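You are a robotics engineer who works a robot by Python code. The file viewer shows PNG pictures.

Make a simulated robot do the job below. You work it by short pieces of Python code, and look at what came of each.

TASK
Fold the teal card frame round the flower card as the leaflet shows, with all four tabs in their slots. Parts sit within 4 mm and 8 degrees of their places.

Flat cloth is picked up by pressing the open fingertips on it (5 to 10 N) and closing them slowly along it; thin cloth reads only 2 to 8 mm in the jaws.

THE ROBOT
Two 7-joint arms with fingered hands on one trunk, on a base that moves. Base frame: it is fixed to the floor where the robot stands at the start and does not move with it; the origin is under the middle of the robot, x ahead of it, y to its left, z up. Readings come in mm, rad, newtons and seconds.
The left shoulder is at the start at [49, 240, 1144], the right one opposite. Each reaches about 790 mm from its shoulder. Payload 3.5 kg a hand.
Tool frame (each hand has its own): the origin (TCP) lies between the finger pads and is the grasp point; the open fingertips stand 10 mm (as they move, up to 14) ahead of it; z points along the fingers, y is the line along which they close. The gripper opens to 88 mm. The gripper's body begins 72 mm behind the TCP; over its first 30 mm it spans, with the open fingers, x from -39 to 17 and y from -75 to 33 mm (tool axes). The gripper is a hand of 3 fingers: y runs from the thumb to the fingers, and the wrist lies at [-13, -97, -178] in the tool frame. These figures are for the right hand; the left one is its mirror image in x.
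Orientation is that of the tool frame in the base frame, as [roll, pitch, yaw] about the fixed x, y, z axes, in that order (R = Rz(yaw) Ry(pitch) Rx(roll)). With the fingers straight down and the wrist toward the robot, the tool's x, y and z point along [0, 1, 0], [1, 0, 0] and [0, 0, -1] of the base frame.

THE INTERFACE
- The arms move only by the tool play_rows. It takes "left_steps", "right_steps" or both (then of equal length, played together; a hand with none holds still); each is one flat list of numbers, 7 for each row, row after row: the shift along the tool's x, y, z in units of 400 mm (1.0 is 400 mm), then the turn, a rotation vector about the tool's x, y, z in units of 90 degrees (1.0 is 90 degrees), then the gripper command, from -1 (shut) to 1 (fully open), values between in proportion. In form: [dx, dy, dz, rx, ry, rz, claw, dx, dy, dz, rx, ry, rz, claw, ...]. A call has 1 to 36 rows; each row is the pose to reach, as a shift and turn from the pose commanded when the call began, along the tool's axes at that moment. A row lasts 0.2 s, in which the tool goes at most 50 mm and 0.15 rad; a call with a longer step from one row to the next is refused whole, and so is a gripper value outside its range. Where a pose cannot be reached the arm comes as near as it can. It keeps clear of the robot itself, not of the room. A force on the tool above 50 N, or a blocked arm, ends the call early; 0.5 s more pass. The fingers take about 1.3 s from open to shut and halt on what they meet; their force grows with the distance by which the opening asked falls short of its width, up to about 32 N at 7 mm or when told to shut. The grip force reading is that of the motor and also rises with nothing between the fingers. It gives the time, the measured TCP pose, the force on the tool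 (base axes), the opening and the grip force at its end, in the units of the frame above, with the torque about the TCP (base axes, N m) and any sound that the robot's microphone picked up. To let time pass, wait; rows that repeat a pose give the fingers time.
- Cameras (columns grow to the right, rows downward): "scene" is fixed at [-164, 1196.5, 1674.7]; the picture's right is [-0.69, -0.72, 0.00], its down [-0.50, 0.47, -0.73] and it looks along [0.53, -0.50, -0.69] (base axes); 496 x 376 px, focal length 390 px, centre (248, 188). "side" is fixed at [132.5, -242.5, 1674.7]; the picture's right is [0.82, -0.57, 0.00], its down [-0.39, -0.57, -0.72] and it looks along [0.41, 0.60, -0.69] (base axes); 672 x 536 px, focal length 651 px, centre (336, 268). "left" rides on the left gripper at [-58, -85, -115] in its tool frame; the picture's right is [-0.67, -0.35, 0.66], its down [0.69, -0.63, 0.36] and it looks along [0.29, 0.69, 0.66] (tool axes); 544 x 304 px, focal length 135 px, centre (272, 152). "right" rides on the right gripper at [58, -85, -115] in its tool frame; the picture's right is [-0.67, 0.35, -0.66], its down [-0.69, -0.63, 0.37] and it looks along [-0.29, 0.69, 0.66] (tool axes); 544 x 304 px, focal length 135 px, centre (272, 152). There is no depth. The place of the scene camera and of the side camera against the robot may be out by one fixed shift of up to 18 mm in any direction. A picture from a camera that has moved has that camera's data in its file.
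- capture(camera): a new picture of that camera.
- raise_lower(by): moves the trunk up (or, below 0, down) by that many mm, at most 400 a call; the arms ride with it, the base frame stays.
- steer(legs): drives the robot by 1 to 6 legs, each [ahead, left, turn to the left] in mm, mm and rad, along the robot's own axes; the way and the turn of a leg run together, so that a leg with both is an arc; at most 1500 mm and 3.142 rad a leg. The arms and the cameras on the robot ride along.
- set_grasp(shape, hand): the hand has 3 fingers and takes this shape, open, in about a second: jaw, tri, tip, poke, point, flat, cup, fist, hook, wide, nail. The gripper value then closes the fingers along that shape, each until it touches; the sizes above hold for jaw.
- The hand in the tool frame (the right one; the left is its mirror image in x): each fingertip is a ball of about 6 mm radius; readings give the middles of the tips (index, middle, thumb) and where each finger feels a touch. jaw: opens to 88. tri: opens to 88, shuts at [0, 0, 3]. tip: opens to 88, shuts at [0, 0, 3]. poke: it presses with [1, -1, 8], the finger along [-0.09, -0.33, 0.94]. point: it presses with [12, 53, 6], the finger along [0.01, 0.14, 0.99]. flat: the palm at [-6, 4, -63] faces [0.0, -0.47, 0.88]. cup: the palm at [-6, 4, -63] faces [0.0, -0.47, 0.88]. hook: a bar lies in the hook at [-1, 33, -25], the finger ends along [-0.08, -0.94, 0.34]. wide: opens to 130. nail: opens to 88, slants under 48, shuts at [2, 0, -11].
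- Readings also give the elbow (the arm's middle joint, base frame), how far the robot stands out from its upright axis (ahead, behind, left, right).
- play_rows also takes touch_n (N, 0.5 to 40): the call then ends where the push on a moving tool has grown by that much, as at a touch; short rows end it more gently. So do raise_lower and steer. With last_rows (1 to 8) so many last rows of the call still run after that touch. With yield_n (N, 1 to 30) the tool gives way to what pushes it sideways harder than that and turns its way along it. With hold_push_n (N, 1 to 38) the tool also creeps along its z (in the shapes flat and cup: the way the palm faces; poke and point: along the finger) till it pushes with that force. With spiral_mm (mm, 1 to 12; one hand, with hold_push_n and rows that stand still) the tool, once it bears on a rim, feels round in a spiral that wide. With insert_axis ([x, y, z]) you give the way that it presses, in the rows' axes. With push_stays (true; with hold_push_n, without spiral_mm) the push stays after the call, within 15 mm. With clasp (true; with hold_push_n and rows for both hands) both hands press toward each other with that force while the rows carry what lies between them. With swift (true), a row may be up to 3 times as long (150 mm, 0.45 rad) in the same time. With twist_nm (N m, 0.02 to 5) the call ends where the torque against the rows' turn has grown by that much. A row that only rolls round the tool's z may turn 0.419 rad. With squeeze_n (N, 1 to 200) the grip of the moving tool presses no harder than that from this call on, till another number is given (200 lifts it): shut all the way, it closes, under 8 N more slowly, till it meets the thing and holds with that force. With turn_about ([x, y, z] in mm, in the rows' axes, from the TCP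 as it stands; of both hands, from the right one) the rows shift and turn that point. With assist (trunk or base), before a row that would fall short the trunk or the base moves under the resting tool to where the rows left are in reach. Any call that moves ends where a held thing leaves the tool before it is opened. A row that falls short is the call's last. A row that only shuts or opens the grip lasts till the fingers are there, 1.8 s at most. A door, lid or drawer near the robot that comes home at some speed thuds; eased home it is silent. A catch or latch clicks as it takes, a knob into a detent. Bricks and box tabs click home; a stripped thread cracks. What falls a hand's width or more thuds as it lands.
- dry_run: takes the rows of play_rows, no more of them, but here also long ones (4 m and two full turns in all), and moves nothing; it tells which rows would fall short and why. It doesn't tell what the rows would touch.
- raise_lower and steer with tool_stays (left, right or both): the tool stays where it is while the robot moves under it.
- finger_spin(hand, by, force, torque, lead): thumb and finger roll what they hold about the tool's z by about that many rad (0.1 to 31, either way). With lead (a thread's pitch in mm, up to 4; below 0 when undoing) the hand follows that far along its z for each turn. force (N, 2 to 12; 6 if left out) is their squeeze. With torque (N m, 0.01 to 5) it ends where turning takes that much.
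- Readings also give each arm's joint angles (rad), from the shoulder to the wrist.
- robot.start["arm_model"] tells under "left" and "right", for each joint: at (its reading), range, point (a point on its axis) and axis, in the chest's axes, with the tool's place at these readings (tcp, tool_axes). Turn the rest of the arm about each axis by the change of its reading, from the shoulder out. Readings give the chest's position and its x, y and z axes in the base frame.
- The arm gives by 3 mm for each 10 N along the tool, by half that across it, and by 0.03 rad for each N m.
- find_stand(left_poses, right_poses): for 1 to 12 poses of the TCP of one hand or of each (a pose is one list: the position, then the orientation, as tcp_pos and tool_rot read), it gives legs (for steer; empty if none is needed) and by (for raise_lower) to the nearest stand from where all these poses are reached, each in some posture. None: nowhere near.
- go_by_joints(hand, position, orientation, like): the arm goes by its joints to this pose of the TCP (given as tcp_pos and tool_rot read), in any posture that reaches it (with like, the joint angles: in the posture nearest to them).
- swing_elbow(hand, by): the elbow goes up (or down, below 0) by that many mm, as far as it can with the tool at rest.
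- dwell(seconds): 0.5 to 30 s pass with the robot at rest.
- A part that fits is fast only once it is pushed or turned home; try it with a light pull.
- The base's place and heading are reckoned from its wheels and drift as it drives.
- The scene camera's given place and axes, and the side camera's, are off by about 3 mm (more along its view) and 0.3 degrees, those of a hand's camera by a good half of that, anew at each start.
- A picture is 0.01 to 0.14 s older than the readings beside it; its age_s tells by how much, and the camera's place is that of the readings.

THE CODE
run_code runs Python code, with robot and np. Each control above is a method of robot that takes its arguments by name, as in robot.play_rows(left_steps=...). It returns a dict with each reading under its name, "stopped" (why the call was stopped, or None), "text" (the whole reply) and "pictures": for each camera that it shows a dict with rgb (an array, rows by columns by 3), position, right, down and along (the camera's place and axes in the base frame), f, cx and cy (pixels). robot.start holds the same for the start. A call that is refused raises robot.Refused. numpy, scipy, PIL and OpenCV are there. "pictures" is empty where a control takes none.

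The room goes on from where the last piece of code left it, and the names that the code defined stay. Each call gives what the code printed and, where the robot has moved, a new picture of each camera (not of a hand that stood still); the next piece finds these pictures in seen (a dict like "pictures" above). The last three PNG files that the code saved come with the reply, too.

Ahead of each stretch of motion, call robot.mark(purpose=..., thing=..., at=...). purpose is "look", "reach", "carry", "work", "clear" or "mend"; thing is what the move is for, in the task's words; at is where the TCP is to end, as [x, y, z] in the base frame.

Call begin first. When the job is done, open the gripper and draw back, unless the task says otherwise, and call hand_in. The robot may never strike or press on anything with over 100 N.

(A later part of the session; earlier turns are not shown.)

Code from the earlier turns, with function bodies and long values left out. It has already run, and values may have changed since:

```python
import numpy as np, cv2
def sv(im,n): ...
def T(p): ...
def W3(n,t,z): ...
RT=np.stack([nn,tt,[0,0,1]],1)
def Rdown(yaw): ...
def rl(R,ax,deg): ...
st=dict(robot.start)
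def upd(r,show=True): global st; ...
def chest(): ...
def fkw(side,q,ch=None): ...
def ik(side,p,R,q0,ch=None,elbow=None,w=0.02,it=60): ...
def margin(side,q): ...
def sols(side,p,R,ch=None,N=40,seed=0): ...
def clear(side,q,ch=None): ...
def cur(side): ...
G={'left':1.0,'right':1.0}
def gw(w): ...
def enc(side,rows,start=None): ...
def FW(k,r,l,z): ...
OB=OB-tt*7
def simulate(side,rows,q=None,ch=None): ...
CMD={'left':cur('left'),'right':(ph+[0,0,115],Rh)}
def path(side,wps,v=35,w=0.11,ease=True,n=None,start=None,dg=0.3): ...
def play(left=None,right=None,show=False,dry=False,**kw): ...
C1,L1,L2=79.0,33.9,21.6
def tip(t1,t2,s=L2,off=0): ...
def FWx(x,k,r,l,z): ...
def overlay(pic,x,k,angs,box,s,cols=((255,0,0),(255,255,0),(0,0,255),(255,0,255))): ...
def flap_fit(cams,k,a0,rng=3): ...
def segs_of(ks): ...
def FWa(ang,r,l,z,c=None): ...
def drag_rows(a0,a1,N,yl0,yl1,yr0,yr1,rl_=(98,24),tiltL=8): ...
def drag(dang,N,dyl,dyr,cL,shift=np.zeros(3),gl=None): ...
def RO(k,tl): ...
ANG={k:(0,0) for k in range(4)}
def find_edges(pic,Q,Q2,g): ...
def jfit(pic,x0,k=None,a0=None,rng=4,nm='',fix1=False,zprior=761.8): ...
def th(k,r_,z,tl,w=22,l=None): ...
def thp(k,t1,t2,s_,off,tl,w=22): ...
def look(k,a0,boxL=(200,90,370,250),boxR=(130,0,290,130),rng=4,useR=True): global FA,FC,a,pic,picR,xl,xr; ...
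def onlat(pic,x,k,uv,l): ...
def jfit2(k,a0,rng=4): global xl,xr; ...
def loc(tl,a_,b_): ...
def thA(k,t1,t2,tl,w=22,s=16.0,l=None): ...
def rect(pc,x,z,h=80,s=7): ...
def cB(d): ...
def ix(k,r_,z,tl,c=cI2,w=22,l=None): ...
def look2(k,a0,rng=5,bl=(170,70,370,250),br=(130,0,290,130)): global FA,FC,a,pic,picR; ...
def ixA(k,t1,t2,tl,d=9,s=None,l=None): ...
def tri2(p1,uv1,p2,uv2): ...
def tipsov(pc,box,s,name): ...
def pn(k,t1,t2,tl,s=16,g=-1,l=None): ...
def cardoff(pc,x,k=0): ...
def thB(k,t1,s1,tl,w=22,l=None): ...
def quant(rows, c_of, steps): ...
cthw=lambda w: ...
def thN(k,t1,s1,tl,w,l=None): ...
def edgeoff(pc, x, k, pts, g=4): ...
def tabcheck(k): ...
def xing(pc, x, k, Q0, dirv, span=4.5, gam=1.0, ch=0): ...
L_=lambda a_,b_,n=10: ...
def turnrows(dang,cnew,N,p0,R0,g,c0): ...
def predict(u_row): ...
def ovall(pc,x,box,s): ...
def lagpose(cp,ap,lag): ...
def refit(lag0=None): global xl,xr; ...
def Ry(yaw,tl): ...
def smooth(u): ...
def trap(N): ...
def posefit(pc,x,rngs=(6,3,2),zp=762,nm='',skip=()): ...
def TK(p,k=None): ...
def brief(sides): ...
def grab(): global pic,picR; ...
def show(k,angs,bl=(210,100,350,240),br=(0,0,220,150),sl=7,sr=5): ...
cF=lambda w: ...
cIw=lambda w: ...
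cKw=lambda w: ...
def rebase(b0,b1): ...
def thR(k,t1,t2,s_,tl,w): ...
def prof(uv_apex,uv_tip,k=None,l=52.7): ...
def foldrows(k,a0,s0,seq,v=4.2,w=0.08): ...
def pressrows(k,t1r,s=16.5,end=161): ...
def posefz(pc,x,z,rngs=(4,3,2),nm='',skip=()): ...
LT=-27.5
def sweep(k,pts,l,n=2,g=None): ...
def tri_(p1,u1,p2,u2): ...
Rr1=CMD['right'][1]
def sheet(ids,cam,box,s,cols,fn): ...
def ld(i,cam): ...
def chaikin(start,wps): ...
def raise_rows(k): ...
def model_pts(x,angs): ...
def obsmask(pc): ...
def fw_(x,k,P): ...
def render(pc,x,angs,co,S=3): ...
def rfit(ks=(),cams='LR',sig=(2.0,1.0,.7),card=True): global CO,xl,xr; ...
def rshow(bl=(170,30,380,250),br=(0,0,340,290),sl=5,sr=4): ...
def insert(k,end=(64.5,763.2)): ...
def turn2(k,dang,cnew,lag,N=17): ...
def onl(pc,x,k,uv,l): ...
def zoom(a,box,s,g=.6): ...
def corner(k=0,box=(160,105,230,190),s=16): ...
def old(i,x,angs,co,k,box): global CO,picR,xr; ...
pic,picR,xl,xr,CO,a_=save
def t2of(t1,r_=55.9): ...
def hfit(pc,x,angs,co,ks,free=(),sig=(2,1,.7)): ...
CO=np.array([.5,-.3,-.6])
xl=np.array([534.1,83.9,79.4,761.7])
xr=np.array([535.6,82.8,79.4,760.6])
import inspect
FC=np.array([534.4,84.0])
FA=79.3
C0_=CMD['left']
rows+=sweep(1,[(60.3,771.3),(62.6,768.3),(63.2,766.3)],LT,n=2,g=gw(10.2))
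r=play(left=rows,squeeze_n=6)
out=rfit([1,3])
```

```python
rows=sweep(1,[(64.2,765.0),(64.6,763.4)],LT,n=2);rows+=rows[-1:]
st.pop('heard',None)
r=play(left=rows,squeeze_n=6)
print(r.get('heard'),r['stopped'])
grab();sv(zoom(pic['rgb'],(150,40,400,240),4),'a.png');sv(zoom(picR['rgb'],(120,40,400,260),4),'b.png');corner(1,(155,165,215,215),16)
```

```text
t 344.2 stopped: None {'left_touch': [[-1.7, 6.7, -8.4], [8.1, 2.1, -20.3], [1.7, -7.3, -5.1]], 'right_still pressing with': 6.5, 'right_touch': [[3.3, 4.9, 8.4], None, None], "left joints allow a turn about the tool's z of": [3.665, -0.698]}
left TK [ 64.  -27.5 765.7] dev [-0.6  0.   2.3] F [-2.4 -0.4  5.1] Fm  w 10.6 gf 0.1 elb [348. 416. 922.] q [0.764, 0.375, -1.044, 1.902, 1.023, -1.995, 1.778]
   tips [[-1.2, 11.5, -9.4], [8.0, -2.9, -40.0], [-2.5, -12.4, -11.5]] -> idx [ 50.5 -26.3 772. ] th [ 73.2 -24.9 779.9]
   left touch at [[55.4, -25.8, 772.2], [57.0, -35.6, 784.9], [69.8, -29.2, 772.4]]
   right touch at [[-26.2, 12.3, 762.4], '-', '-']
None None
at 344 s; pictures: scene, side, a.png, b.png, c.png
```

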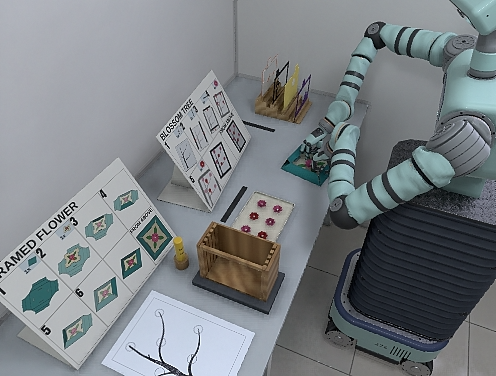

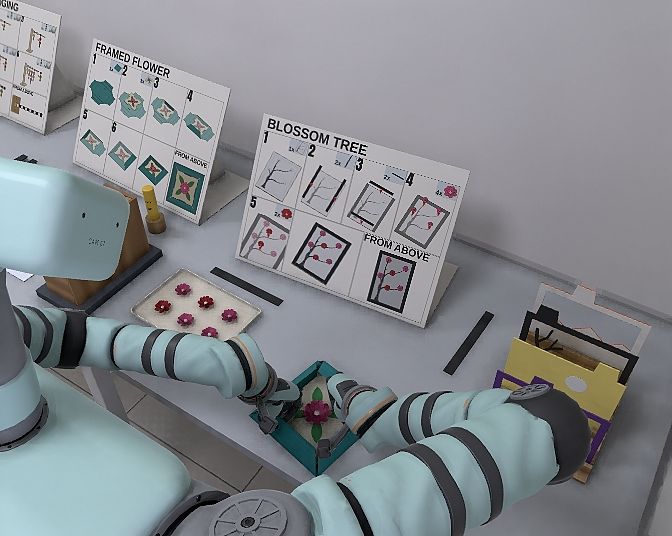

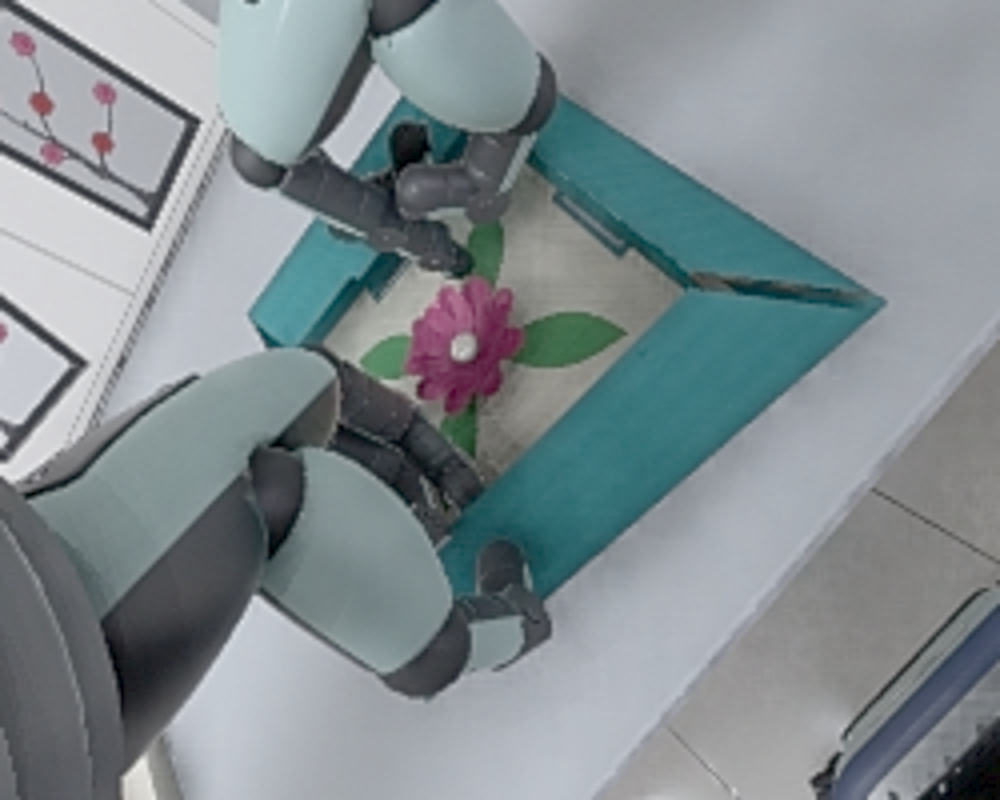

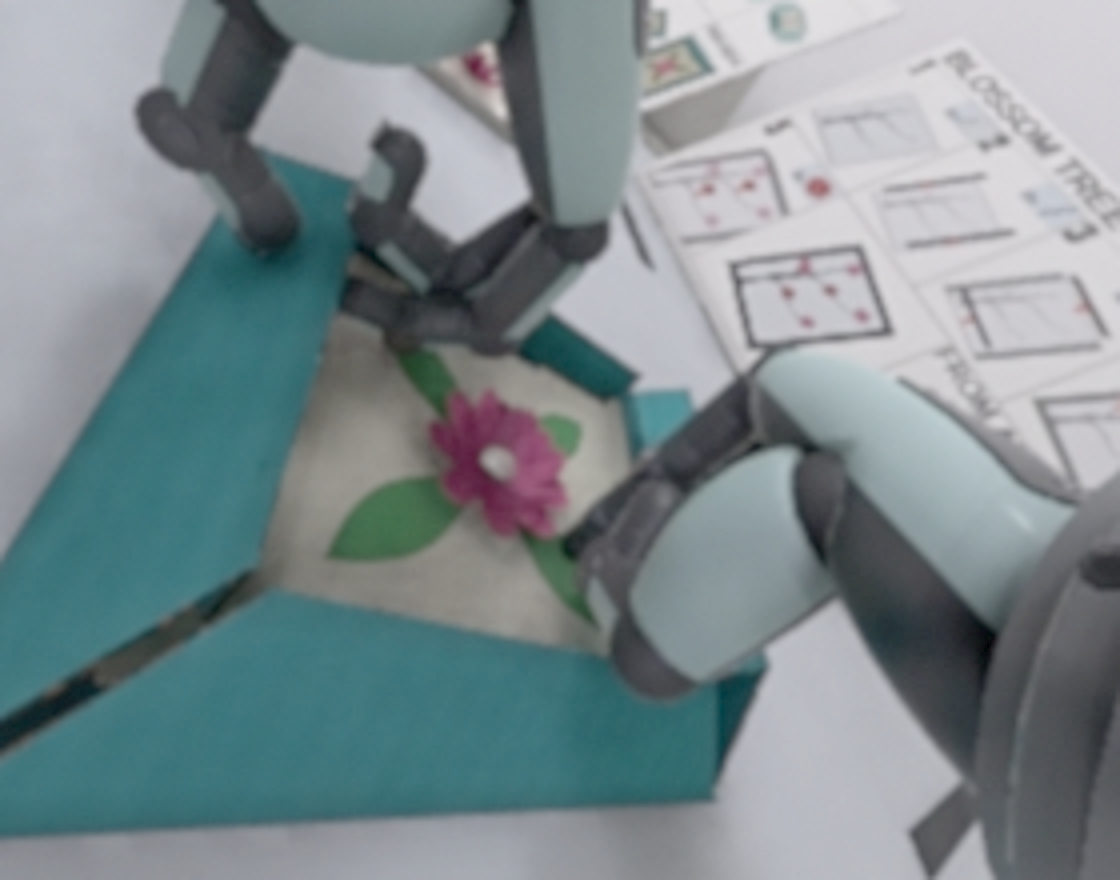

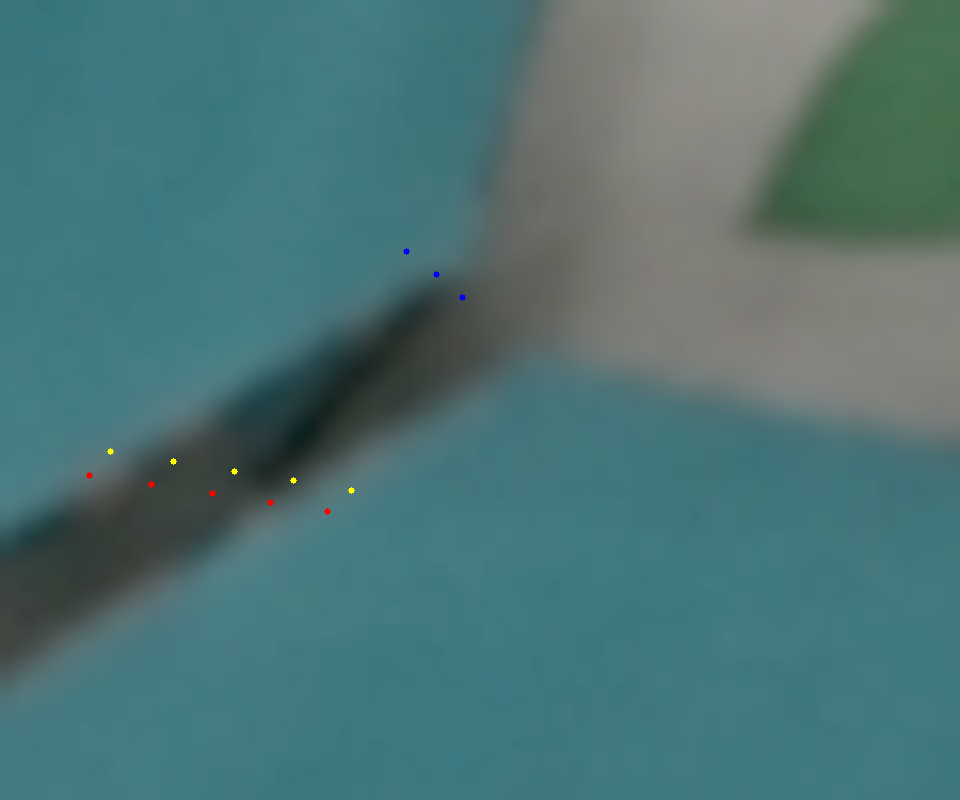

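```python
rows=sweep(1,[(64.1,761.6)],LT,n=3);rows+=rows[-1:]
st.pop('heard',None)
r=play(left=rows,squeeze_n=6)
print(r.get('heard'),r['stopped'])
grab();sv(zoom(pic['rgb'],(150,40,400,240),4),'a.png');sv(zoom(picR['rgb'],(120,40,400,260),4),'b.png');corner(1,(155,165,215,215),16)
```

```text
t 345.5 stopped: None {'left_touch': [[-1.5, 5.3, -8.0], [7.9, 2.5, -21.1], [1.4, -8.1, -5.4]], 'right_still pressing with': 6.5, 'right_touch': [[2.5, 5.3, 8.4], None, None], "left joints allow a turn about the tool's z of": [3.665, -0.698], 'heard': 'click'}
left TK [ 63.3 -27.  765.4] dev [-0.8  0.5  3.8] F [-1.   0.1 11.7] Fm  w 10.9 gf 0.1 elb [348. 416. 922.] q [0.764, 0.374, -1.045, 1.897, 1.019, -1.988, 1.775]
   tips [[-1.2, 11.5, -9.4], [8.0, -2.9, -40.0], [-2.5, -12.4, -11.5]] -> idx [ 49.9 -25.9 771.8] th [ 72.6 -24.5 779.5]
   left touch at [[56.3, -25.6, 771.9], [55.9, -35.0, 785.3], [69.9, -28.4, 772.6]]
   right touch at [[-27.3, 12.5, 762.6], '-', '-']
click None
at 345 s; pictures: scene, side, a.png, b.png, c.png
```

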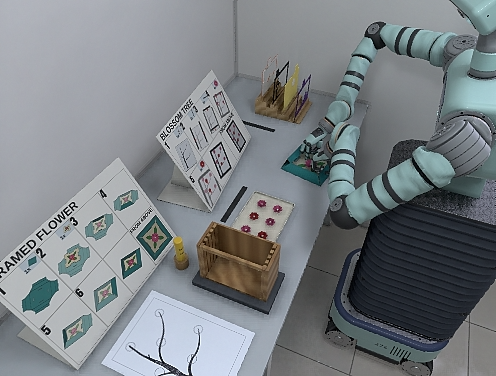

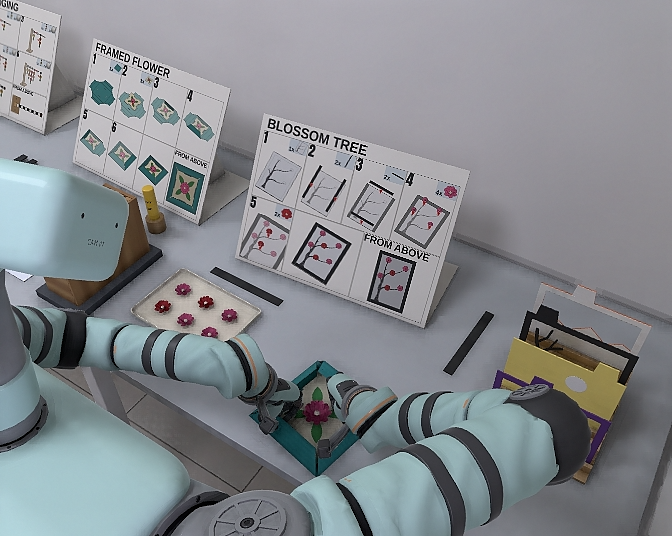

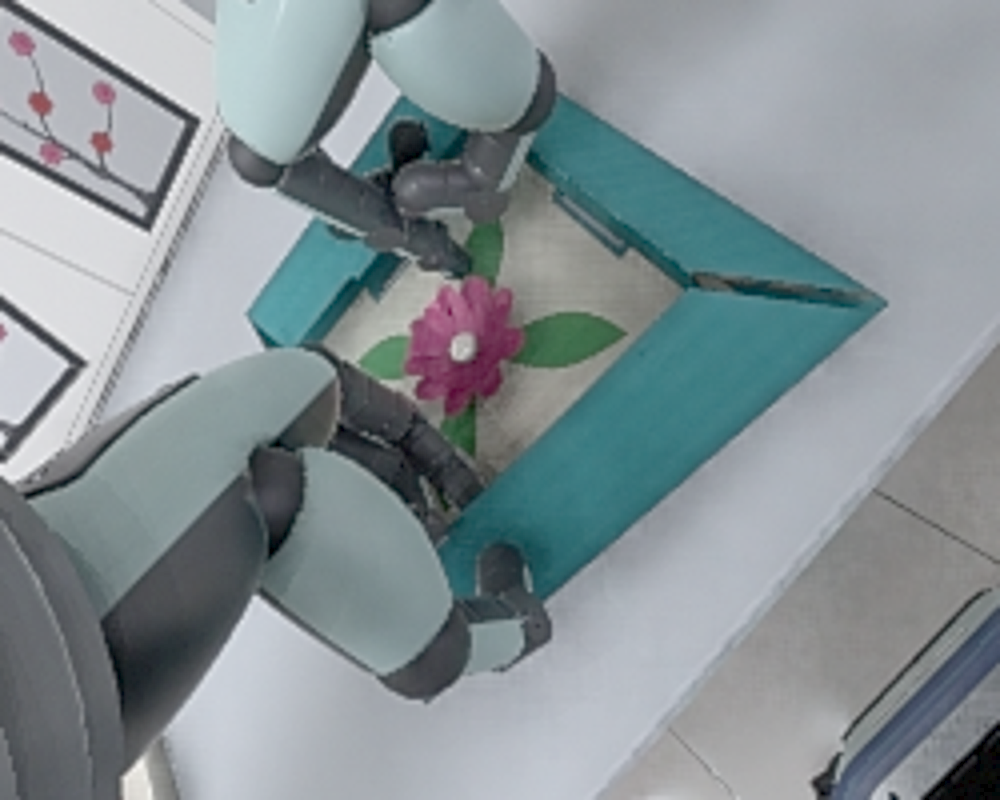

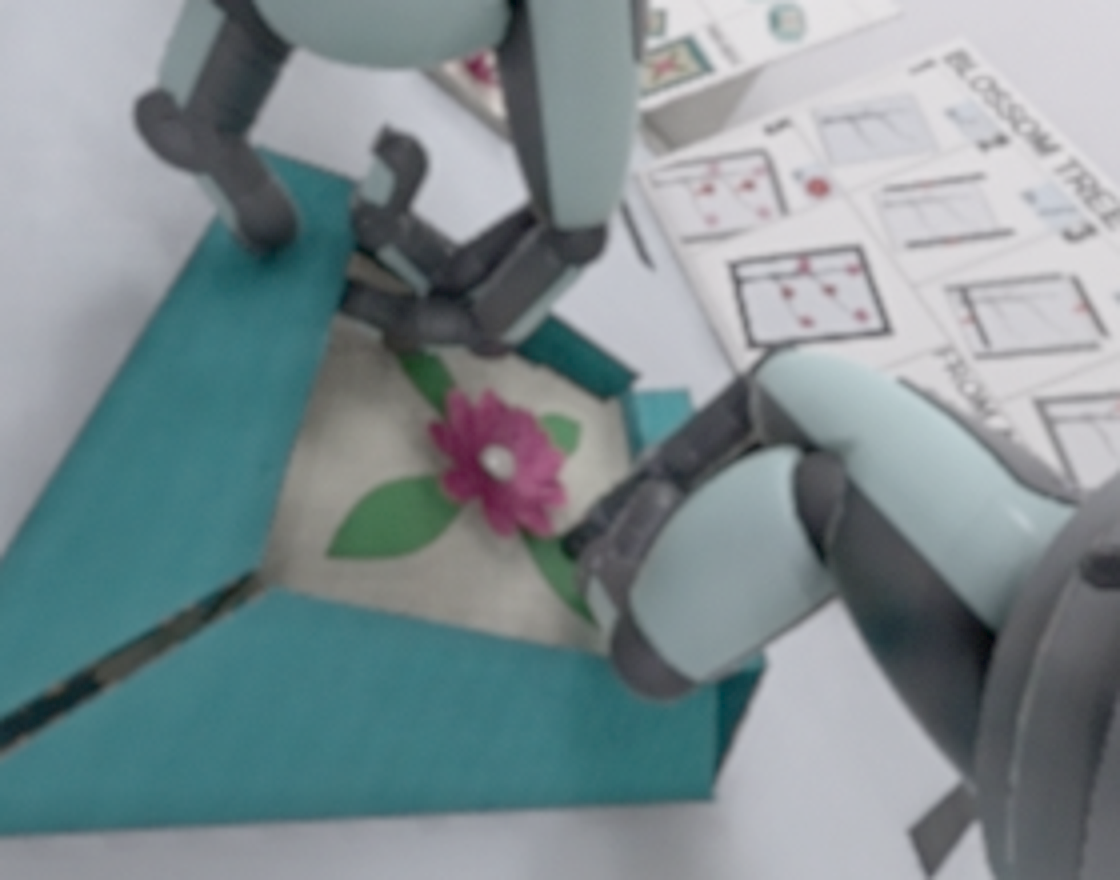

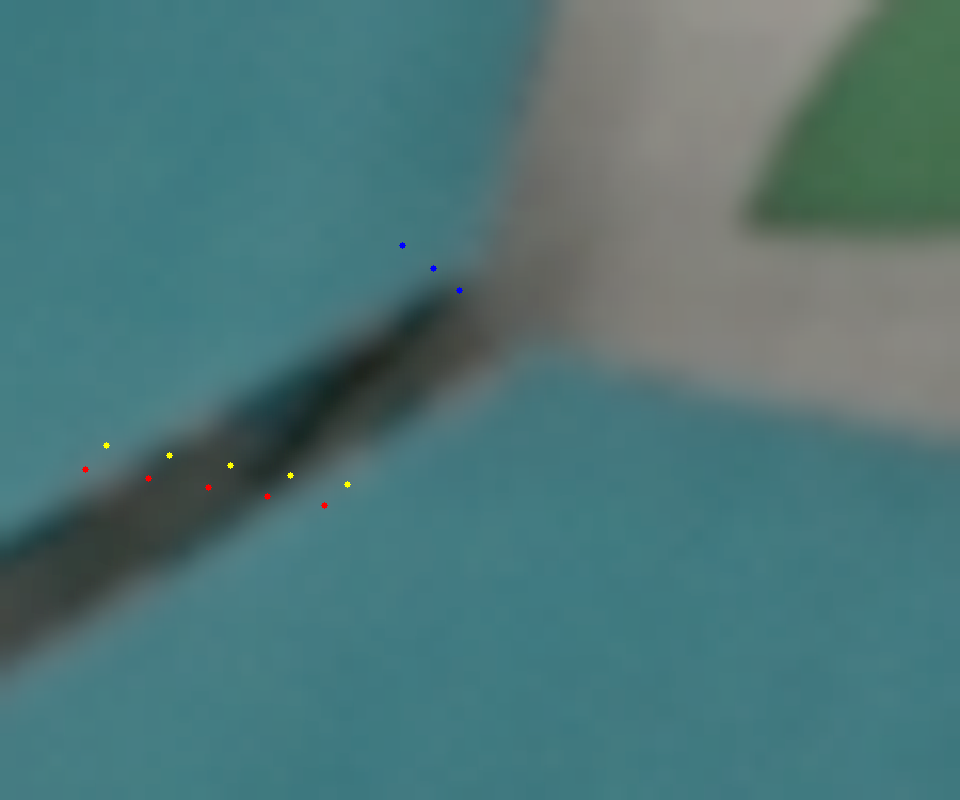

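```python
done=[0,1,2];ANG[1]=(135,137)
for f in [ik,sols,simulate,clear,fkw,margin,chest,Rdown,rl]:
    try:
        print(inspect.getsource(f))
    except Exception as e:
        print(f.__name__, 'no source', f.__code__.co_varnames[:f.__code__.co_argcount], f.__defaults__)
print(OB)
print(robot.start['arm_model']['right']['range'])
```

```text
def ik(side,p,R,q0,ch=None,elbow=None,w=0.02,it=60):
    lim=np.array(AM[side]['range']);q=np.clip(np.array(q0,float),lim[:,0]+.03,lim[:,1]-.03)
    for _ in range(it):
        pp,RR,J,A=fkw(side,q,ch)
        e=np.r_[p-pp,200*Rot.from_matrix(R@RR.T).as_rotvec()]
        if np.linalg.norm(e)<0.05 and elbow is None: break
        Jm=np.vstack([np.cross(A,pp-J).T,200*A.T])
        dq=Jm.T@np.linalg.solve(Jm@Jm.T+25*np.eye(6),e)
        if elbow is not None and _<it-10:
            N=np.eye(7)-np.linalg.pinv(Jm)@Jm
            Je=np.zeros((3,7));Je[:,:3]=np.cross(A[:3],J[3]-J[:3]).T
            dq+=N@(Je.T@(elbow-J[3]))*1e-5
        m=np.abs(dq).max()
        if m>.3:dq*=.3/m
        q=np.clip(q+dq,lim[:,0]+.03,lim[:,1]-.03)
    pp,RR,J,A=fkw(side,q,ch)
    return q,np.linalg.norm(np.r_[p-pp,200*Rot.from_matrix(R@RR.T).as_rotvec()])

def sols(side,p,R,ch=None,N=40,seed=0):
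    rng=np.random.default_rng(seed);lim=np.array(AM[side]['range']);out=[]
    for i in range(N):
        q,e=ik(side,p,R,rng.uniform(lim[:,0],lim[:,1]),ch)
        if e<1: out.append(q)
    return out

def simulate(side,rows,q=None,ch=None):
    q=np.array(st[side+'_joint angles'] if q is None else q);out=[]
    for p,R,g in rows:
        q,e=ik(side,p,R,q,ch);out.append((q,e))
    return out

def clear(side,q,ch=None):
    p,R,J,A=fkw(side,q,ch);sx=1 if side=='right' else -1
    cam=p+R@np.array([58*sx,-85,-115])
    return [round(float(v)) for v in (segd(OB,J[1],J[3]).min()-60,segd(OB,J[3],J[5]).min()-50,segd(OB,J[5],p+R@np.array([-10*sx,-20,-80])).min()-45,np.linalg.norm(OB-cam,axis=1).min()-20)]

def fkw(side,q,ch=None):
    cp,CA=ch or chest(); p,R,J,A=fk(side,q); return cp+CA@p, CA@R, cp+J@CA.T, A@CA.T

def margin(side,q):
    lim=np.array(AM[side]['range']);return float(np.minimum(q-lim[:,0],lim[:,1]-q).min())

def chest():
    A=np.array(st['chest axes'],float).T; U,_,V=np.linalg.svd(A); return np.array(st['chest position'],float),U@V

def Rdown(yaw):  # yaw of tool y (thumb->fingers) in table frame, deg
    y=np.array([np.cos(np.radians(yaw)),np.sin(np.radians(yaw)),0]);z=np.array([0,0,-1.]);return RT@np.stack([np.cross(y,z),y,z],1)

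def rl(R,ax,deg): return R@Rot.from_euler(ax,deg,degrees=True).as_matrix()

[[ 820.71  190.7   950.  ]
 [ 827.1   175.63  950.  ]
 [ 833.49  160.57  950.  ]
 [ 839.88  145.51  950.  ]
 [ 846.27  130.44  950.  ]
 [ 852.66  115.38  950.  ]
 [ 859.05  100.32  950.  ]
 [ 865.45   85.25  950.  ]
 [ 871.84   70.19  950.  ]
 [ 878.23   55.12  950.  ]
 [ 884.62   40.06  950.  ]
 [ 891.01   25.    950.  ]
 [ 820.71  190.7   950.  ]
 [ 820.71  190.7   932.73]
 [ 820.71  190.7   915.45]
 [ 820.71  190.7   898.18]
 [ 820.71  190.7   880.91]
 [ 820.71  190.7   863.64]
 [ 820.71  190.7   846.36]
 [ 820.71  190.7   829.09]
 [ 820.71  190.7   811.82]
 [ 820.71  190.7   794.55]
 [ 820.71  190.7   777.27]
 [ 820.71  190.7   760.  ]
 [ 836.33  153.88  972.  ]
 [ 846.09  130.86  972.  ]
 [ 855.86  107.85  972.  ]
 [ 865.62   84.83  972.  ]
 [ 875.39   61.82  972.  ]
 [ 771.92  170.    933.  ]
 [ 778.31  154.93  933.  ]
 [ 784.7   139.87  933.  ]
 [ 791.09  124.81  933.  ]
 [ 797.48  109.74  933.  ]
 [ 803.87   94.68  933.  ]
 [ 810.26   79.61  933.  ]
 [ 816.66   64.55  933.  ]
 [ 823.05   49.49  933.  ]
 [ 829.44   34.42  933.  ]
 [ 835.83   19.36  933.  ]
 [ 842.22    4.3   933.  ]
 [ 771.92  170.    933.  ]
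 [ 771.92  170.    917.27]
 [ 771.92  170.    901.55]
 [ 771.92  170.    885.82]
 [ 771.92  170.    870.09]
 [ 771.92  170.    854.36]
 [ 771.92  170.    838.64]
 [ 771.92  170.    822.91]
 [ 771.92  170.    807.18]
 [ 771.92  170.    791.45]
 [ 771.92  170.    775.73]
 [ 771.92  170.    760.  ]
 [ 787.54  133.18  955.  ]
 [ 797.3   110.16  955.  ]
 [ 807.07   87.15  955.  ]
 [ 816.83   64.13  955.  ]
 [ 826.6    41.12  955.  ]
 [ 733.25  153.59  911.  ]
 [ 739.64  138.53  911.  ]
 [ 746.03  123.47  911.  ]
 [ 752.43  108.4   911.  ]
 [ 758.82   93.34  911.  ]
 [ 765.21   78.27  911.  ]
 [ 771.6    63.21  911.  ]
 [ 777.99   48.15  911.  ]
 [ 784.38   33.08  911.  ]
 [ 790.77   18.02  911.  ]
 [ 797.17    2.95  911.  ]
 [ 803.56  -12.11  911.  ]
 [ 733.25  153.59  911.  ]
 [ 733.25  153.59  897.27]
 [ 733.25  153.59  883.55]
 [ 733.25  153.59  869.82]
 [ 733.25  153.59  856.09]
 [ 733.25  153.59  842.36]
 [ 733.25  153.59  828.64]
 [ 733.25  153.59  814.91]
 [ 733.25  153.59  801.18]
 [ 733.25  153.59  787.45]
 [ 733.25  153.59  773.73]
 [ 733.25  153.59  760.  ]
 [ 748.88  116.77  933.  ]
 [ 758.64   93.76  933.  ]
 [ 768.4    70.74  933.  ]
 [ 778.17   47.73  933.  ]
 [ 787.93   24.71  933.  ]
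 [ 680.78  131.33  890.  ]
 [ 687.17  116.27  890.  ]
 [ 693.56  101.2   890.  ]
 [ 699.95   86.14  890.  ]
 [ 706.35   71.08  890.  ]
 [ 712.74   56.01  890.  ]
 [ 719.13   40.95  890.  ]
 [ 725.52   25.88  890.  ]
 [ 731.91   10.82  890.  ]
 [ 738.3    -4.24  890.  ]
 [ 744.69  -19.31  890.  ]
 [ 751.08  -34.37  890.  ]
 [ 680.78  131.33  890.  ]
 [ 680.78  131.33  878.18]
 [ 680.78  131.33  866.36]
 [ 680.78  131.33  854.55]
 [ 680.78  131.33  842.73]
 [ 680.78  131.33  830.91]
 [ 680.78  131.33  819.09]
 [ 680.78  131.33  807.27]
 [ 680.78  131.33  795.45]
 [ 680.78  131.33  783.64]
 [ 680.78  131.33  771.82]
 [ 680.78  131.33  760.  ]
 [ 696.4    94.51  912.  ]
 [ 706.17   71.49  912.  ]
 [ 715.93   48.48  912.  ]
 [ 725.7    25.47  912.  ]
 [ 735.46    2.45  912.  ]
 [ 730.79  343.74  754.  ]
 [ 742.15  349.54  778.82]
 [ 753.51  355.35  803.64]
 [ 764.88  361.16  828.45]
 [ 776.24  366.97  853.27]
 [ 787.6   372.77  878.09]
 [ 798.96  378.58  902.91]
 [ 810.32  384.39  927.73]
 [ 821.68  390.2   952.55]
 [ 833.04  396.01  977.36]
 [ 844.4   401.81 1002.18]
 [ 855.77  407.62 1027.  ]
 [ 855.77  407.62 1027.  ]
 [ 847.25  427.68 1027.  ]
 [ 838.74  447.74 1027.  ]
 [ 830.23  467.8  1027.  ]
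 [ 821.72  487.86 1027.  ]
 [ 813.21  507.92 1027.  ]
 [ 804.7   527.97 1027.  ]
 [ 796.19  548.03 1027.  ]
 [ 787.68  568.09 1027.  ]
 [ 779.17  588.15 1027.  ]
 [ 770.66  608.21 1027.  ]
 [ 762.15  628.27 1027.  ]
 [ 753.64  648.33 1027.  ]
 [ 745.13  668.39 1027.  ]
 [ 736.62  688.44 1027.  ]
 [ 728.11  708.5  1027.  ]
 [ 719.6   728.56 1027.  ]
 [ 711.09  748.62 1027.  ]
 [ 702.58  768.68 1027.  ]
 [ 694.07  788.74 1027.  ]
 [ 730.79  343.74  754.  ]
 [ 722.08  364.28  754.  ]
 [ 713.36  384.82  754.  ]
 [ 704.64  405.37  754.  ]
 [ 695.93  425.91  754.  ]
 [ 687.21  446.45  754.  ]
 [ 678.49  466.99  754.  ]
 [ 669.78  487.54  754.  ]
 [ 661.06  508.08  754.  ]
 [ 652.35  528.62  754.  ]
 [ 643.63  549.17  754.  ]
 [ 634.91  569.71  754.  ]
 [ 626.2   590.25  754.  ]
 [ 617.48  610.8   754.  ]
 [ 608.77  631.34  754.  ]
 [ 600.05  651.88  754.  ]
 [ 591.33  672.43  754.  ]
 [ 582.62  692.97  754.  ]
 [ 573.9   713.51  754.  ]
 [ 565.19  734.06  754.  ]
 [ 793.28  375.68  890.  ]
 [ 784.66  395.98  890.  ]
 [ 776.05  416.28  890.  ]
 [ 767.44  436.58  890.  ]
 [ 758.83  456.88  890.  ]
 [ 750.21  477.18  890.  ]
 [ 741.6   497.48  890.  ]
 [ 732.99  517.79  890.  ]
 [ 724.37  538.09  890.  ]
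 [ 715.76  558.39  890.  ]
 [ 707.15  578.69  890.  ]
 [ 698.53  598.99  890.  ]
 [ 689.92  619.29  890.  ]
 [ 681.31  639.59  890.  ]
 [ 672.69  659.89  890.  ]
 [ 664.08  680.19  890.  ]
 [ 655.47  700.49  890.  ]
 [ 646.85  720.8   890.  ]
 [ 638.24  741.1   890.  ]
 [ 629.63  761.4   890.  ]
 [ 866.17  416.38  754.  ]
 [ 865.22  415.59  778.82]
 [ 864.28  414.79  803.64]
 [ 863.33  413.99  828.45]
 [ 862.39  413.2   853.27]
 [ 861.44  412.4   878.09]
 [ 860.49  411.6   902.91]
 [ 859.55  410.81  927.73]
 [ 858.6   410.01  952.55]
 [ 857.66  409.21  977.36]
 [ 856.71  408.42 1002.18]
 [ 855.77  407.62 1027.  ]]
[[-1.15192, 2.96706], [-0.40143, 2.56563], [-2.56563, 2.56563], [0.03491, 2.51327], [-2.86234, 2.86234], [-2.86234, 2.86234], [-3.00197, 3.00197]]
at 345 s; pictures: none, as the robot has not moved
```

```python
np.set_printoptions(suppress=True,precision=2,linewidth=160)
def poseS(ang,c,r_,l,z,tl):
    a=np.radians(ang);return W3(c[0]+r_*np.cos(a)-l*np.sin(a),c[1]+r_*np.sin(a)+l*np.cos(a),z),rl(Rdown(ang+180),'x',tl)
def rep(side,p,R,N=60,ch=None):
    ss=sols(side,p,R,N=N,ch=ch);ss.sort(key=lambda q:-margin(side,q))
    print(side,len(ss))
    for q in ss[::max(1,len(ss)//10)]:
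        pp,RR,J,A=fkw(side,q,ch);print('  ',q.round(2),'m',round(margin(side,q),2),'elb',T(J[3]).round(),'wr',T(J[5]).round(),clear(side,q,ch))
    return ss
print('far');sf=rep('right',*poseS(FA+270,FC,64,27.5,763,14))
print('right st');sr=rep('right',*poseS(FA+180,FC,64,27.5,763,14))
print('left far');sl=rep('left',*poseS(FA+270,FC,64,-27.5,763,14))
print(T(chest()[0]),st['right_joint angles'])
```

```text
far
right 31
   [ 1.47  0.21 -1.62  0.73 -1.66  1.66  0.42] m 0.61 elb [ 457.  -73. 1072.] wr [655. 102. 959.] [235, 183, 178, 160]
   [ 1.36  0.2  -1.34  0.73 -2.02  1.81  0.38] m 0.6 elb [ 450.  -78. 1049.] wr [655. 102. 959.] [226, 180, 178, 160]
   [ 1.31  0.18 -1.18  0.73 -2.22  1.9   0.34] m 0.58 elb [ 444.  -77. 1036.] wr [655. 102. 959.] [224, 179, 178, 160]
   [ 1.07 -0.14 -0.09  0.72  1.29 -2.45 -1.5 ] m 0.26 elb [398. -24. 982.] wr [655. 102. 959.] [259, 183, 178, 160]
   [ 1.07 -0.17 -0.01  0.72  1.21 -2.47 -1.52] m 0.23 elb [395. -18. 982.] wr [655. 102. 959.] [264, 183, 178, 160]
   [ 1.12 -0.35  0.51  0.72  1.88  2.46 -0.49] m 0.06 elb [382.  18. 991.] wr [655. 102. 959.] [293, 183, 178, 160]
   [ 1.17  0.08 -0.74  0.73 -2.82  2.16  0.15] m 0.04 elb [ 426.  -65. 1005.] wr [655. 102. 959.] [228, 181, 178, 160]
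   [ 1.76 -0.37  2.54  0.72 -1.43 -1.67 -2.41] m 0.03 elb [ 410.   58. 1102.] wr [655. 102. 959.] [338, 182, 177, 159]
   [ 1.76  0.04 -2.54  0.72 -0.51  1.38  0.22] m 0.03 elb [ 454.  -17. 1127.] wr [655. 102. 959.] [290, 183, 178, 160]
   [ 1.61  0.17 -2.01  0.73  2.83 -1.49 -1.89] m 0.03 elb [ 461.  -55. 1102.] wr [655. 102. 959.] [256, 183, 178, 160]
   [ 1.61  0.17 -2.01  0.73  2.83 -1.49 -1.89] m 0.03 elb [ 461.  -55. 1102.] wr [655. 102. 959.] [256, 183, 178, 160]
right st
right 29
   [ 0.68  0.51 -0.63  1.64  1.47 -1.7  -0.06] m 0.87 elb [ 342. -229.  929.] wr [553. -36. 959.] [277, 130, 133, 209]
   [ 0.95  0.75 -1.08  1.66 -2.28  1.27  2.4 ] m 0.58 elb [ 388. -267. 1006.] wr [553. -36. 959.] [245, 130, 133, 209]
   [ 1.78  0.65 -2.28  1.65 -1.15  0.26  2.6 ] m 0.29 elb [ 466. -182. 1191.] wr [553. -36. 959.] [290, 130, 133, 209]
   [ 0.71  0.55 -0.69  1.64 -2.64  1.64  2.11] m 0.22 elb [ 348. -237.  938.] wr [553. -36. 959.] [271, 130, 133, 209]
   [ 0.51 -0.2   0.11  1.63  1.04 -2.33 -0.36] m 0.2 elb [277. -52. 878.] wr [553. -36. 959.] [351, 130, 133, 209]
   [ 0.52 -0.24  0.16  1.63  0.99 -2.34 -0.4 ] m 0.16 elb [276. -40. 881.] wr [553. -36. 959.] [355, 130, 133, 209]
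   [ 0.52 -0.28  0.2   1.63  0.96 -2.35 -0.43] m 0.13 elb [275. -31. 883.] wr [553. -36. 959.] [358, 130, 133, 209]
   [ 0.53 -0.3   0.23  1.63  0.92 -2.35 -0.46] m 0.1 elb [275. -24. 886.] wr [553. -36. 959.] [361, 130, 133, 209]
   [ 0.65  0.45 -0.56  1.64 -2.8   1.77  1.97] m 0.06 elb [ 333. -217.  917.] wr [553. -36. 959.] [285, 130, 133, 209]
   [ 0.55 -0.37  0.31  1.63  2.23  2.35  0.85] m 0.03 elb [275.  -6. 893.] wr [553. -36. 959.] [367, 130, 133, 209]
   [ 0.55 -0.37  0.31  1.63  2.23  2.35  0.85] m 0.03 elb [275.  -6. 893.] wr [553. -36. 959.] [367, 130, 133, 209]
   [ 0.55 -0.37  0.31  1.63  0.84 -2.35 -0.53] m 0.03 elb [275.  -6. 893.] wr [553. -36. 959.] [367, 130, 133, 209]
   [ 1.91  0.51 -2.51  1.64 -2.83 -0.14 -1.63] m 0.03 elb [ 470. -134. 1216.] wr [553. -36. 959.] [312, 130, 133, 209]
   [ 0.63  0.43 -0.53  1.64 -2.83  1.8   1.94] m 0.03 elb [ 330. -212.  913.] wr [553. -36. 959.] [288, 130, 133, 209]
   [ 1.91  0.51 -2.51  1.64 -2.83 -0.14 -1.63] m 0.03 elb [ 470. -134. 1216.] wr [553. -36. 959.] [312, 130, 133, 209]
left far
left 0
[ 109.57  116.67 1150.6 ] [1.471, 0.845, -1.997, 1.862, -0.113, -0.483, 1.955]
at 345 s; pictures: none, as the robot has not moved
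```

```python
pR_,RR_=cur('right')
print('Rr1 axes in table',(RT.T@Rr1).round(2))
print('meas',(RT.T@RR_).round(2),T(pR_))
def thR_(k,r_,z,tl,w=22,l=26):
    R=RO(k,tl);c=np.array([1.5,-(w+12.3)/2,-11.7]);return (FW(k,r_,l,z)-R@c,R,gw(w))
def mir(k,w_):
    # mirror a left-hand waypoint about the flap's middle plane
    p,R,g=w_;q=TK(p,k);return (FW(k,q[0],-q[1],q[2]),R,g)
w0=mir(3,thB(3,98,26,5,26)[0]);print(TK(w0[0],3))
CMD['right']=(pR_,Rr1)
up=(pR_+[0,0,45],Rr1,None)
rows=path('right',[up,(w0[0]+[0,0,45],w0[1],None),w0],v=30,w=.13)
for (p,R,g),(q,e) in zip(rows,simulate('right',rows)):
    pp,RR,J,A=fkw('right',q);print(T(p).round(),q.round(2),round(e,1),T(J[3]).round(),T(J[5]).round())
```

```text
Rr1 axes in table [[-0.8   0.59  0.12]
 [ 0.6   0.78  0.17]
 [ 0.    0.21 -0.98]]
meas [[-0.8   0.59  0.13]
 [ 0.6   0.78  0.17]
 [-0.    0.21 -0.98]] [556.7  59.6 769.7]
[ 64.06  27.5  773.57]
[557.  60. 780.] [ 1.5   0.85 -2.01  1.87 -0.09 -0.47  1.95] 0.0 [ 441. -254. 1134.] [488. -54. 934.]
[557.  60. 801.] [ 1.57  0.87 -2.03  1.92 -0.04 -0.48  1.95] 0.0 [ 442. -255. 1154.] [488. -54. 955.]
[558.  61. 815.] [ 1.63  0.88 -2.05  1.92 -0.06 -0.39  1.91] 0.0 [ 442. -254. 1170.] [496. -55. 969.]
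[561.  63. 815.] [ 1.64  0.87 -2.06  1.86 -0.15 -0.23  1.85] 0.0 [ 444. -249. 1173.] [513. -56. 972.]
[564.  66. 815.] [ 1.65  0.86 -2.05  1.8  -0.25 -0.07  1.78] 0.0 [ 446. -245. 1174.] [530. -56. 974.]
[567.  68. 816.] [ 1.65  0.84 -2.03  1.73 -0.33  0.09  1.7 ] 0.0 [ 449. -240. 1172.] [547. -53. 977.]
[570.  71. 816.] [ 1.64  0.82 -2.    1.66 -0.41  0.24  1.61] 0.0 [ 452. -234. 1169.] [564. -49. 979.]
[573.  73. 816.] [ 1.63  0.79 -1.98  1.58 -0.48  0.4   1.5 ] 0.0 [ 455. -225. 1165.] [580. -43. 982.]
[576.  76. 816.] [ 1.63  0.75 -1.96  1.5  -0.54  0.55  1.4 ] 0.0 [ 459. -215. 1162.] [596. -35. 985.]
[578.  78. 817.] [ 1.64  0.7  -1.95  1.42 -0.59  0.7   1.28] 0.0 [ 463. -202. 1158.] [612. -26. 987.]
[581.  81. 817.] [ 1.64  0.65 -1.94  1.34 -0.64  0.85  1.16] 0.0 [ 466. -187. 1156.] [626. -15. 990.]
[584.  83. 817.] [ 1.65  0.6  -1.94  1.25 -0.69  0.99  1.04] 0.0 [ 470. -171. 1153.] [639.  -2. 993.]
[587.  86. 817.] [ 1.66  0.53 -1.95  1.15 -0.74  1.13  0.92] 0.0 [ 472. -153. 1150.] [650.  11. 995.]
[590.  88. 818.] [ 1.67  0.47 -1.96  1.06 -0.79  1.26  0.79] 0.0 [ 474. -133. 1147.] [660.  26. 997.]
[593.  91. 818.] [ 1.68  0.4  -1.99  0.96 -0.84  1.39  0.65] 0.0 [ 474. -113. 1143.] [669.  42. 999.]
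[596.  93. 818.] [ 1.68  0.33 -2.01  0.86 -0.9   1.51  0.51] 0.0 [ 472.  -92. 1138.] [ 676.   58. 1001.]
[599.  96. 818.] [ 1.69  0.25 -2.05  0.75 -0.96  1.64  0.36] 0.0 [ 469.  -70. 1132.] [ 681.   74. 1003.]
[602.  98. 818.] [ 1.69  0.17 -2.09  0.63 -1.02  1.76  0.2 ] 0.0 [ 464.  -48. 1124.] [ 684.   91. 1004.]
[602.  99. 812.] [ 1.67  0.13 -2.11  0.56 -1.04  1.81  0.13] 0.0 [ 460.  -39. 1115.] [684.  97. 998.]
[602.  99. 803.] [ 1.64  0.1  -2.12  0.51 -1.05  1.82  0.11] 0.0 [ 456.  -34. 1104.] [684.  97. 988.]
[602.  99. 793.] [ 1.61  0.07 -2.13  0.44 -1.06  1.85  0.08] 0.0 [ 452.  -28. 1092.] [684.  97. 979.]
[602.  99. 784.] [ 1.57  0.02 -2.15  0.33 -1.08  1.9   0.02] 0.0 [ 444.  -19. 1076.] [684.  97. 969.]
[602.  99. 777.] [ 1.52 -0.03 -2.13  0.19 -1.15  1.97 -0.05] 0.7 [ 434.   -9. 1059.] [684.  96. 963.]
[602.  99. 774.] [ 1.52 -0.01 -2.07  0.25 -1.19  1.93 -0.01] 1.9 [ 437.  -13. 1063.] [682.  96. 961.]
at 345 s; pictures: none, as the robot has not moved
```

```python
w0=thB(3,98,26,5,26)[0];print(TK(w0[0],3))
CMD['right']=(pR_,Rr1)
wps=chaikin((pR_,Rr1,1),[(pR_+[0,0,52],Rr1,1),(w0[0]+[0,0,44],w0[1],1)])
rowsR=path('right',wps,v=25,w=.135)
sim_=simulate('right',rowsR)
for (p,R,g),(q,e) in zip(rowsR,sim_):
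    pp,RR,J,A=fkw('right',q);print(T(p).round(),q.round(2),round(e,1),T(J[3]).round(),T(J[5]).round())
later=[w0,thB(3,110,25,8,22)[0],thB(3,122,24,8,22)[0],thN(3,131,23.3,14,10.2)[0],(FW(3,64,LT,762),RO(3,14),-1)]
for (p,R,g),(q,e) in zip(later,simulate('right',later,q=sim_[-1][0])):
    pp,RR,J,A=fkw('right',q);print(TK(p,3).round(),q.round(2),round(e,1),T(J[3]).round(),T(J[5]).round())
d=robot.dry_run(right_steps=enc('right',rowsR+later,CMD['right']));print(d['text'])
```

```text
[ 64.06 -27.5  773.57]
[557.  60. 778.] [ 1.5   0.85 -2.01  1.87 -0.09 -0.47  1.95] 0.0 [ 441. -254. 1132.] [488. -54. 932.]
[557.  60. 795.] [ 1.55  0.87 -2.02  1.91 -0.05 -0.48  1.95] 0.0 [ 442. -255. 1148.] [488. -54. 948.]
[559.  59. 810.] [ 1.61  0.88 -2.05  1.9  -0.11 -0.34  1.9 ] 0.0 [ 442. -255. 1166.] [501. -58. 965.]
[561.  58. 814.] [ 1.63  0.89 -2.05  1.85 -0.2  -0.18  1.83] 0.0 [ 442. -254. 1173.] [517. -63. 971.]
[563.  57. 817.] [ 1.64  0.89 -2.04  1.8  -0.29 -0.02  1.75] 0.0 [ 443. -252. 1175.] [533. -65. 977.]
[565.  56. 818.] [ 1.64  0.88 -2.02  1.74 -0.38  0.14  1.67] 0.0 [ 444. -250. 1173.] [549. -65. 980.]
[567.  55. 819.] [ 1.63  0.86 -1.99  1.67 -0.46  0.3   1.57] 0.0 [ 446. -246. 1170.] [565. -64. 983.]
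[570.  54. 819.] [ 1.62  0.84 -1.96  1.6  -0.52  0.46  1.46] 0.0 [ 449. -240. 1167.] [581. -61. 986.]
[572.  53. 820.] [ 1.62  0.81 -1.95  1.53 -0.58  0.61  1.35] 0.0 [ 452. -232. 1165.] [596. -56. 989.]
[574.  52. 820.] [ 1.63  0.77 -1.94  1.46 -0.63  0.75  1.23] 0.0 [ 456. -221. 1162.] [611. -50. 991.]
[576.  52. 819.] [ 1.63  0.73 -1.94  1.38 -0.68  0.89  1.11] 0.0 [ 461. -209. 1160.] [624. -42. 993.]
[579.  51. 819.] [ 1.64  0.68 -1.94  1.31 -0.73  1.02  0.99] 0.0 [ 464. -195. 1159.] [636. -32. 995.]
[581.  50. 819.] [ 1.65  0.63 -1.96  1.24 -0.78  1.14  0.87] 0.0 [ 468. -180. 1157.] [646. -22. 997.]
[583.  49. 819.] [ 1.67  0.58 -1.97  1.16 -0.83  1.26  0.74] 0.0 [ 471. -165. 1156.] [655. -10. 999.]
[585.  48. 818.] [ 1.68  0.52 -1.99  1.1  -0.88  1.37  0.62] 0.0 [ 473. -149. 1154.] [ 663.    2. 1000.]
[588.  47. 818.] [ 1.69  0.47 -2.02  1.03 -0.94  1.47  0.49] 0.0 [ 474. -133. 1153.] [ 668.   15. 1002.]
[590.  46. 818.] [ 1.7   0.42 -2.05  0.97 -0.99  1.55  0.37] 0.0 [ 474. -117. 1151.] [ 672.   28. 1003.]
[591.  45. 818.] [ 1.71  0.38 -2.07  0.94 -1.03  1.61  0.28] 0.0 [ 474. -107. 1150.] [ 674.   38. 1003.]
[592.  45. 818.] [ 1.72  0.37 -2.08  0.92 -1.04  1.63  0.24] 0.0 [ 474. -101. 1150.] [ 674.   43. 1003.]
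[ 64. -27. 774.] [ 1.61  0.29 -2.09  0.77 -1.06  1.63  0.19] 0.0 [ 468.  -88. 1112.] [674.  43. 959.]
[ 61. -27. 772.] [ 1.64  0.33 -2.09  0.89 -1.06  1.51  0.29] 0.0 [ 471.  -97. 1123.] [662.  45. 962.]
[ 58. -27. 771.] [ 1.64  0.33 -2.08  0.92 -1.06  1.49  0.31] 0.0 [ 471.  -99. 1124.] [658.  46. 960.]
[ 59. -27. 773.] [ 1.69  0.38 -2.09  1.08 -1.08  1.31  0.48] 0.0 [ 473. -108. 1142.] [639.  49. 969.]
[ 64. -27. 762.] [ 1.66  0.35 -2.09  1.01 -1.08  1.33  0.44] 0.0 [ 472. -103. 1131.] [645.  48. 958.]
every row is in reach
right fingertips at the last pose, as now bent (base frame): [[526.0, 270.0, 756.0], [519.0, 279.0, 798.0], [522.0, 266.0, 794.0]]
at 345 s; pictures: scene, side
```

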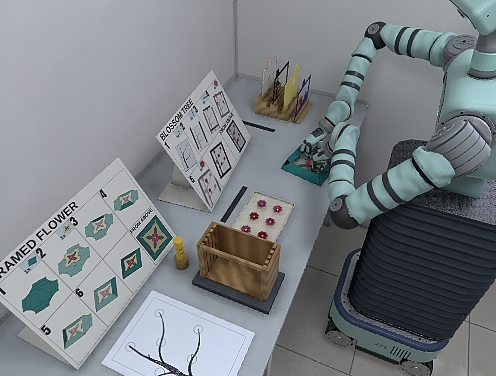

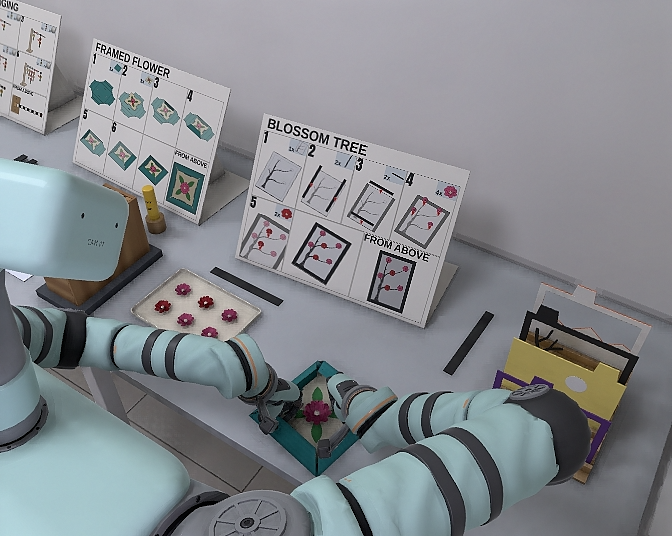

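```python
robot.mark(purpose='mend',thing='far flap of the teal card frame, whose tab sprang out',at=w0[0].round(1).tolist())
pl0,Rl0=CMD['left']
rowsL=[(pl0+np.array([0,0,1.2])*min(1,(i+1)/3),Rl0,G['left']) for i in range(len(rowsR))]
st.pop('heard',None)
r=play(left=rowsL,right=rowsR)
print(r.get('heard'),r['stopped'])
if r['stopped'] is None:
    r=robot.set_grasp(shape='nail',hand='right');upd(r);print(r['text'][:1500])
grab();sv(zoom(pic['rgb'],(150,40,400,240),4),'a.png');sv(zoom(picR['rgb'],(120,40,400,260),4),'b.png')
```

```text
t 349.8 stopped: None {'left_touch': [None, [8.3, 2.1, -19.5], [2.2, -8.6, -5.4]], "left joints allow a turn about the tool's z of": [2.618, -0.698], "right joints allow a turn about the tool's z of": [3.316, -2.269]}
left TK [ 63.6 -27.  765.7] dev [-0.5  0.5  2.9] F [0.3 0.4 6.3] Fm  w 10.8 gf 0.1 elb [350. 418. 920.] q [0.764, 0.374, -1.044, 1.904, 1.023, -1.998, 1.78]
   tips [[-2.0, 12.4, -9.7], [8.0, -2.9, -40.0], [-2.5, -12.4, -11.5]] -> idx [ 49.2 -25.  772.1] th [ 72.8 -24.5 779.9]
right TK [-63.2  27.2 815.8] dev [ 0.8 -0.3 -1.8] F [ 0.2 -0.6 -0.4] Fm  w 0.0 gf 0.2 elb [ 475. -102. 1153.] q [1.728, 0.386, -2.075, 0.967, -1.044, 1.602, 0.264]
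   tips [[1.9, 0.8, 1.9], [-8.4, -2.4, -39.4], [4.7, -2.2, -35.3]] -> idx [-62.6  29.1 813.8] th [-62.2  32.  851.1]
   left touch at ['-', [56.8, -35.3, 784.1], [70.6, -29.2, 773.0]]
None None
clock: 350.7
left_tcp_pos: [391.2, 298.9, 765.7]
left_tool_rot: [-2.897, 0.0, 1.786]
left_contact_force: [-0.1, -0.6, 6.7]
left_ft_torque: [0.04, 0.02, -0.03]
left_gripper_width: 10.8
left_grasp_force: 0.1
left_shape: nail
left_fingertips: [[-2.0, 12.4, -9.7], [8.0, -2.9, -40.0], [-2.5, -12.4, -11.5]]
left_touch: [-, [8.2, 2.2, -18.7], [1.2, -7.9, -5.5]]
left_joint angles: [0.764, 0.374, -1.044, 1.904, 1.023, -1.998, 1.78]
left_elbow: [158.7, 521.3, 919.8]
right_tcp_pos: [527.0, 272.9, 815.4]
right_tool_rot: [-3.051, 0.001, -1.352]
right_contact_force: [-1.0, 0.2, -1.0]
right_ft_torque: [0.03, 0.01, -0.02]
right_gripper_width: 81.7
right_grasp_force: 0.0
right_shape: nail
right_fingertips: [[-0.2, 46.1, 3.0], [-8.4, -2.4, -39.4], [-0.2, -48.4, 2.2]]
right_joint angles: [1.726, 0.386, -2.075, 0.965, -1.044, 1.602, 0.264]
right_elbow: [477.2, 91.5, 1153.1]
trunk travel left (down, up): [-227.0, 228.0]
robot x, y, heading: [43.1, 144.9, 0.41]
stands out: [634.0, 245.0, 358.0, 304.0]
chest position: [57.3, 149.5, 1149.2]
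chest axes: [[0.9071, 0.3965, -0.1411], [-0.4005, 0.9163, 0.0], [0.1293, 0.0565, 0.99]]
clock: 350.7
left_tcp_pos: [391.2, 298.9, 765.7]
left_tool_rot: [-2.897, 0.0, 1.786]
left_contact_force: [-0.1, -0.6, 6.7]
left_ft_torque: [0.04, 0.02, -0.03]
left_gripper_width: 10.8
left_grasp_force: 0.1
left_shape: nail
left_fingertips: [[-2.0, 12.4, -9.7], [8.0, -2.9, -40.0], [-2.5, -12.4, -11.5]]
left_touch: [-, [8.2, 2.2, -18.7], [1.2, -7.9, -5.5]]
left_joint angles: [0.764, 0.374, -1.044, 1.904, 1.023, -1.998, 1.78]
left_elbow: [158.7, 521.3, 919.8]
right_tcp_pos: [527.0, 272.9, 815.4]
right_tool_rot: [-3.051, 0.001, -1.352]
right_contact_force: [-1.0, 0.2, -1.0]
right_ft_torque: [0.03, 0.01, -0.02]
right_gripper_width: 81.7
right_grasp_force: 0.0
right_shape: nail
right_fingertips: [[-0.2, 46.1, 3.0], [-8.4, -2.4, -39.4], [-0.2, -48.4, 2.2]]
right_joint angles: [1.726, 0.386, -2.075, 0.965, -1.044, 1.602, 0.264]
right_elbow: [477.2, 91.5, 1153.1]
trunk travel left (down, up): [-227.0, 228.0]
robot x, y, heading: [43.1, 144.9, 0.41]
stands out: [634.0, 245.0, 358.0, 304.0]
chest position: [57.3, 149.5, 1149.2]
chest axes: [[0.9071, 0.3965, -0.1411], [-0.4005, 0.9163, 0.0], [0.1293, 0.0565, 0.99]]
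at 351 s; pictures: scene, right, side, a.png, b.png
```

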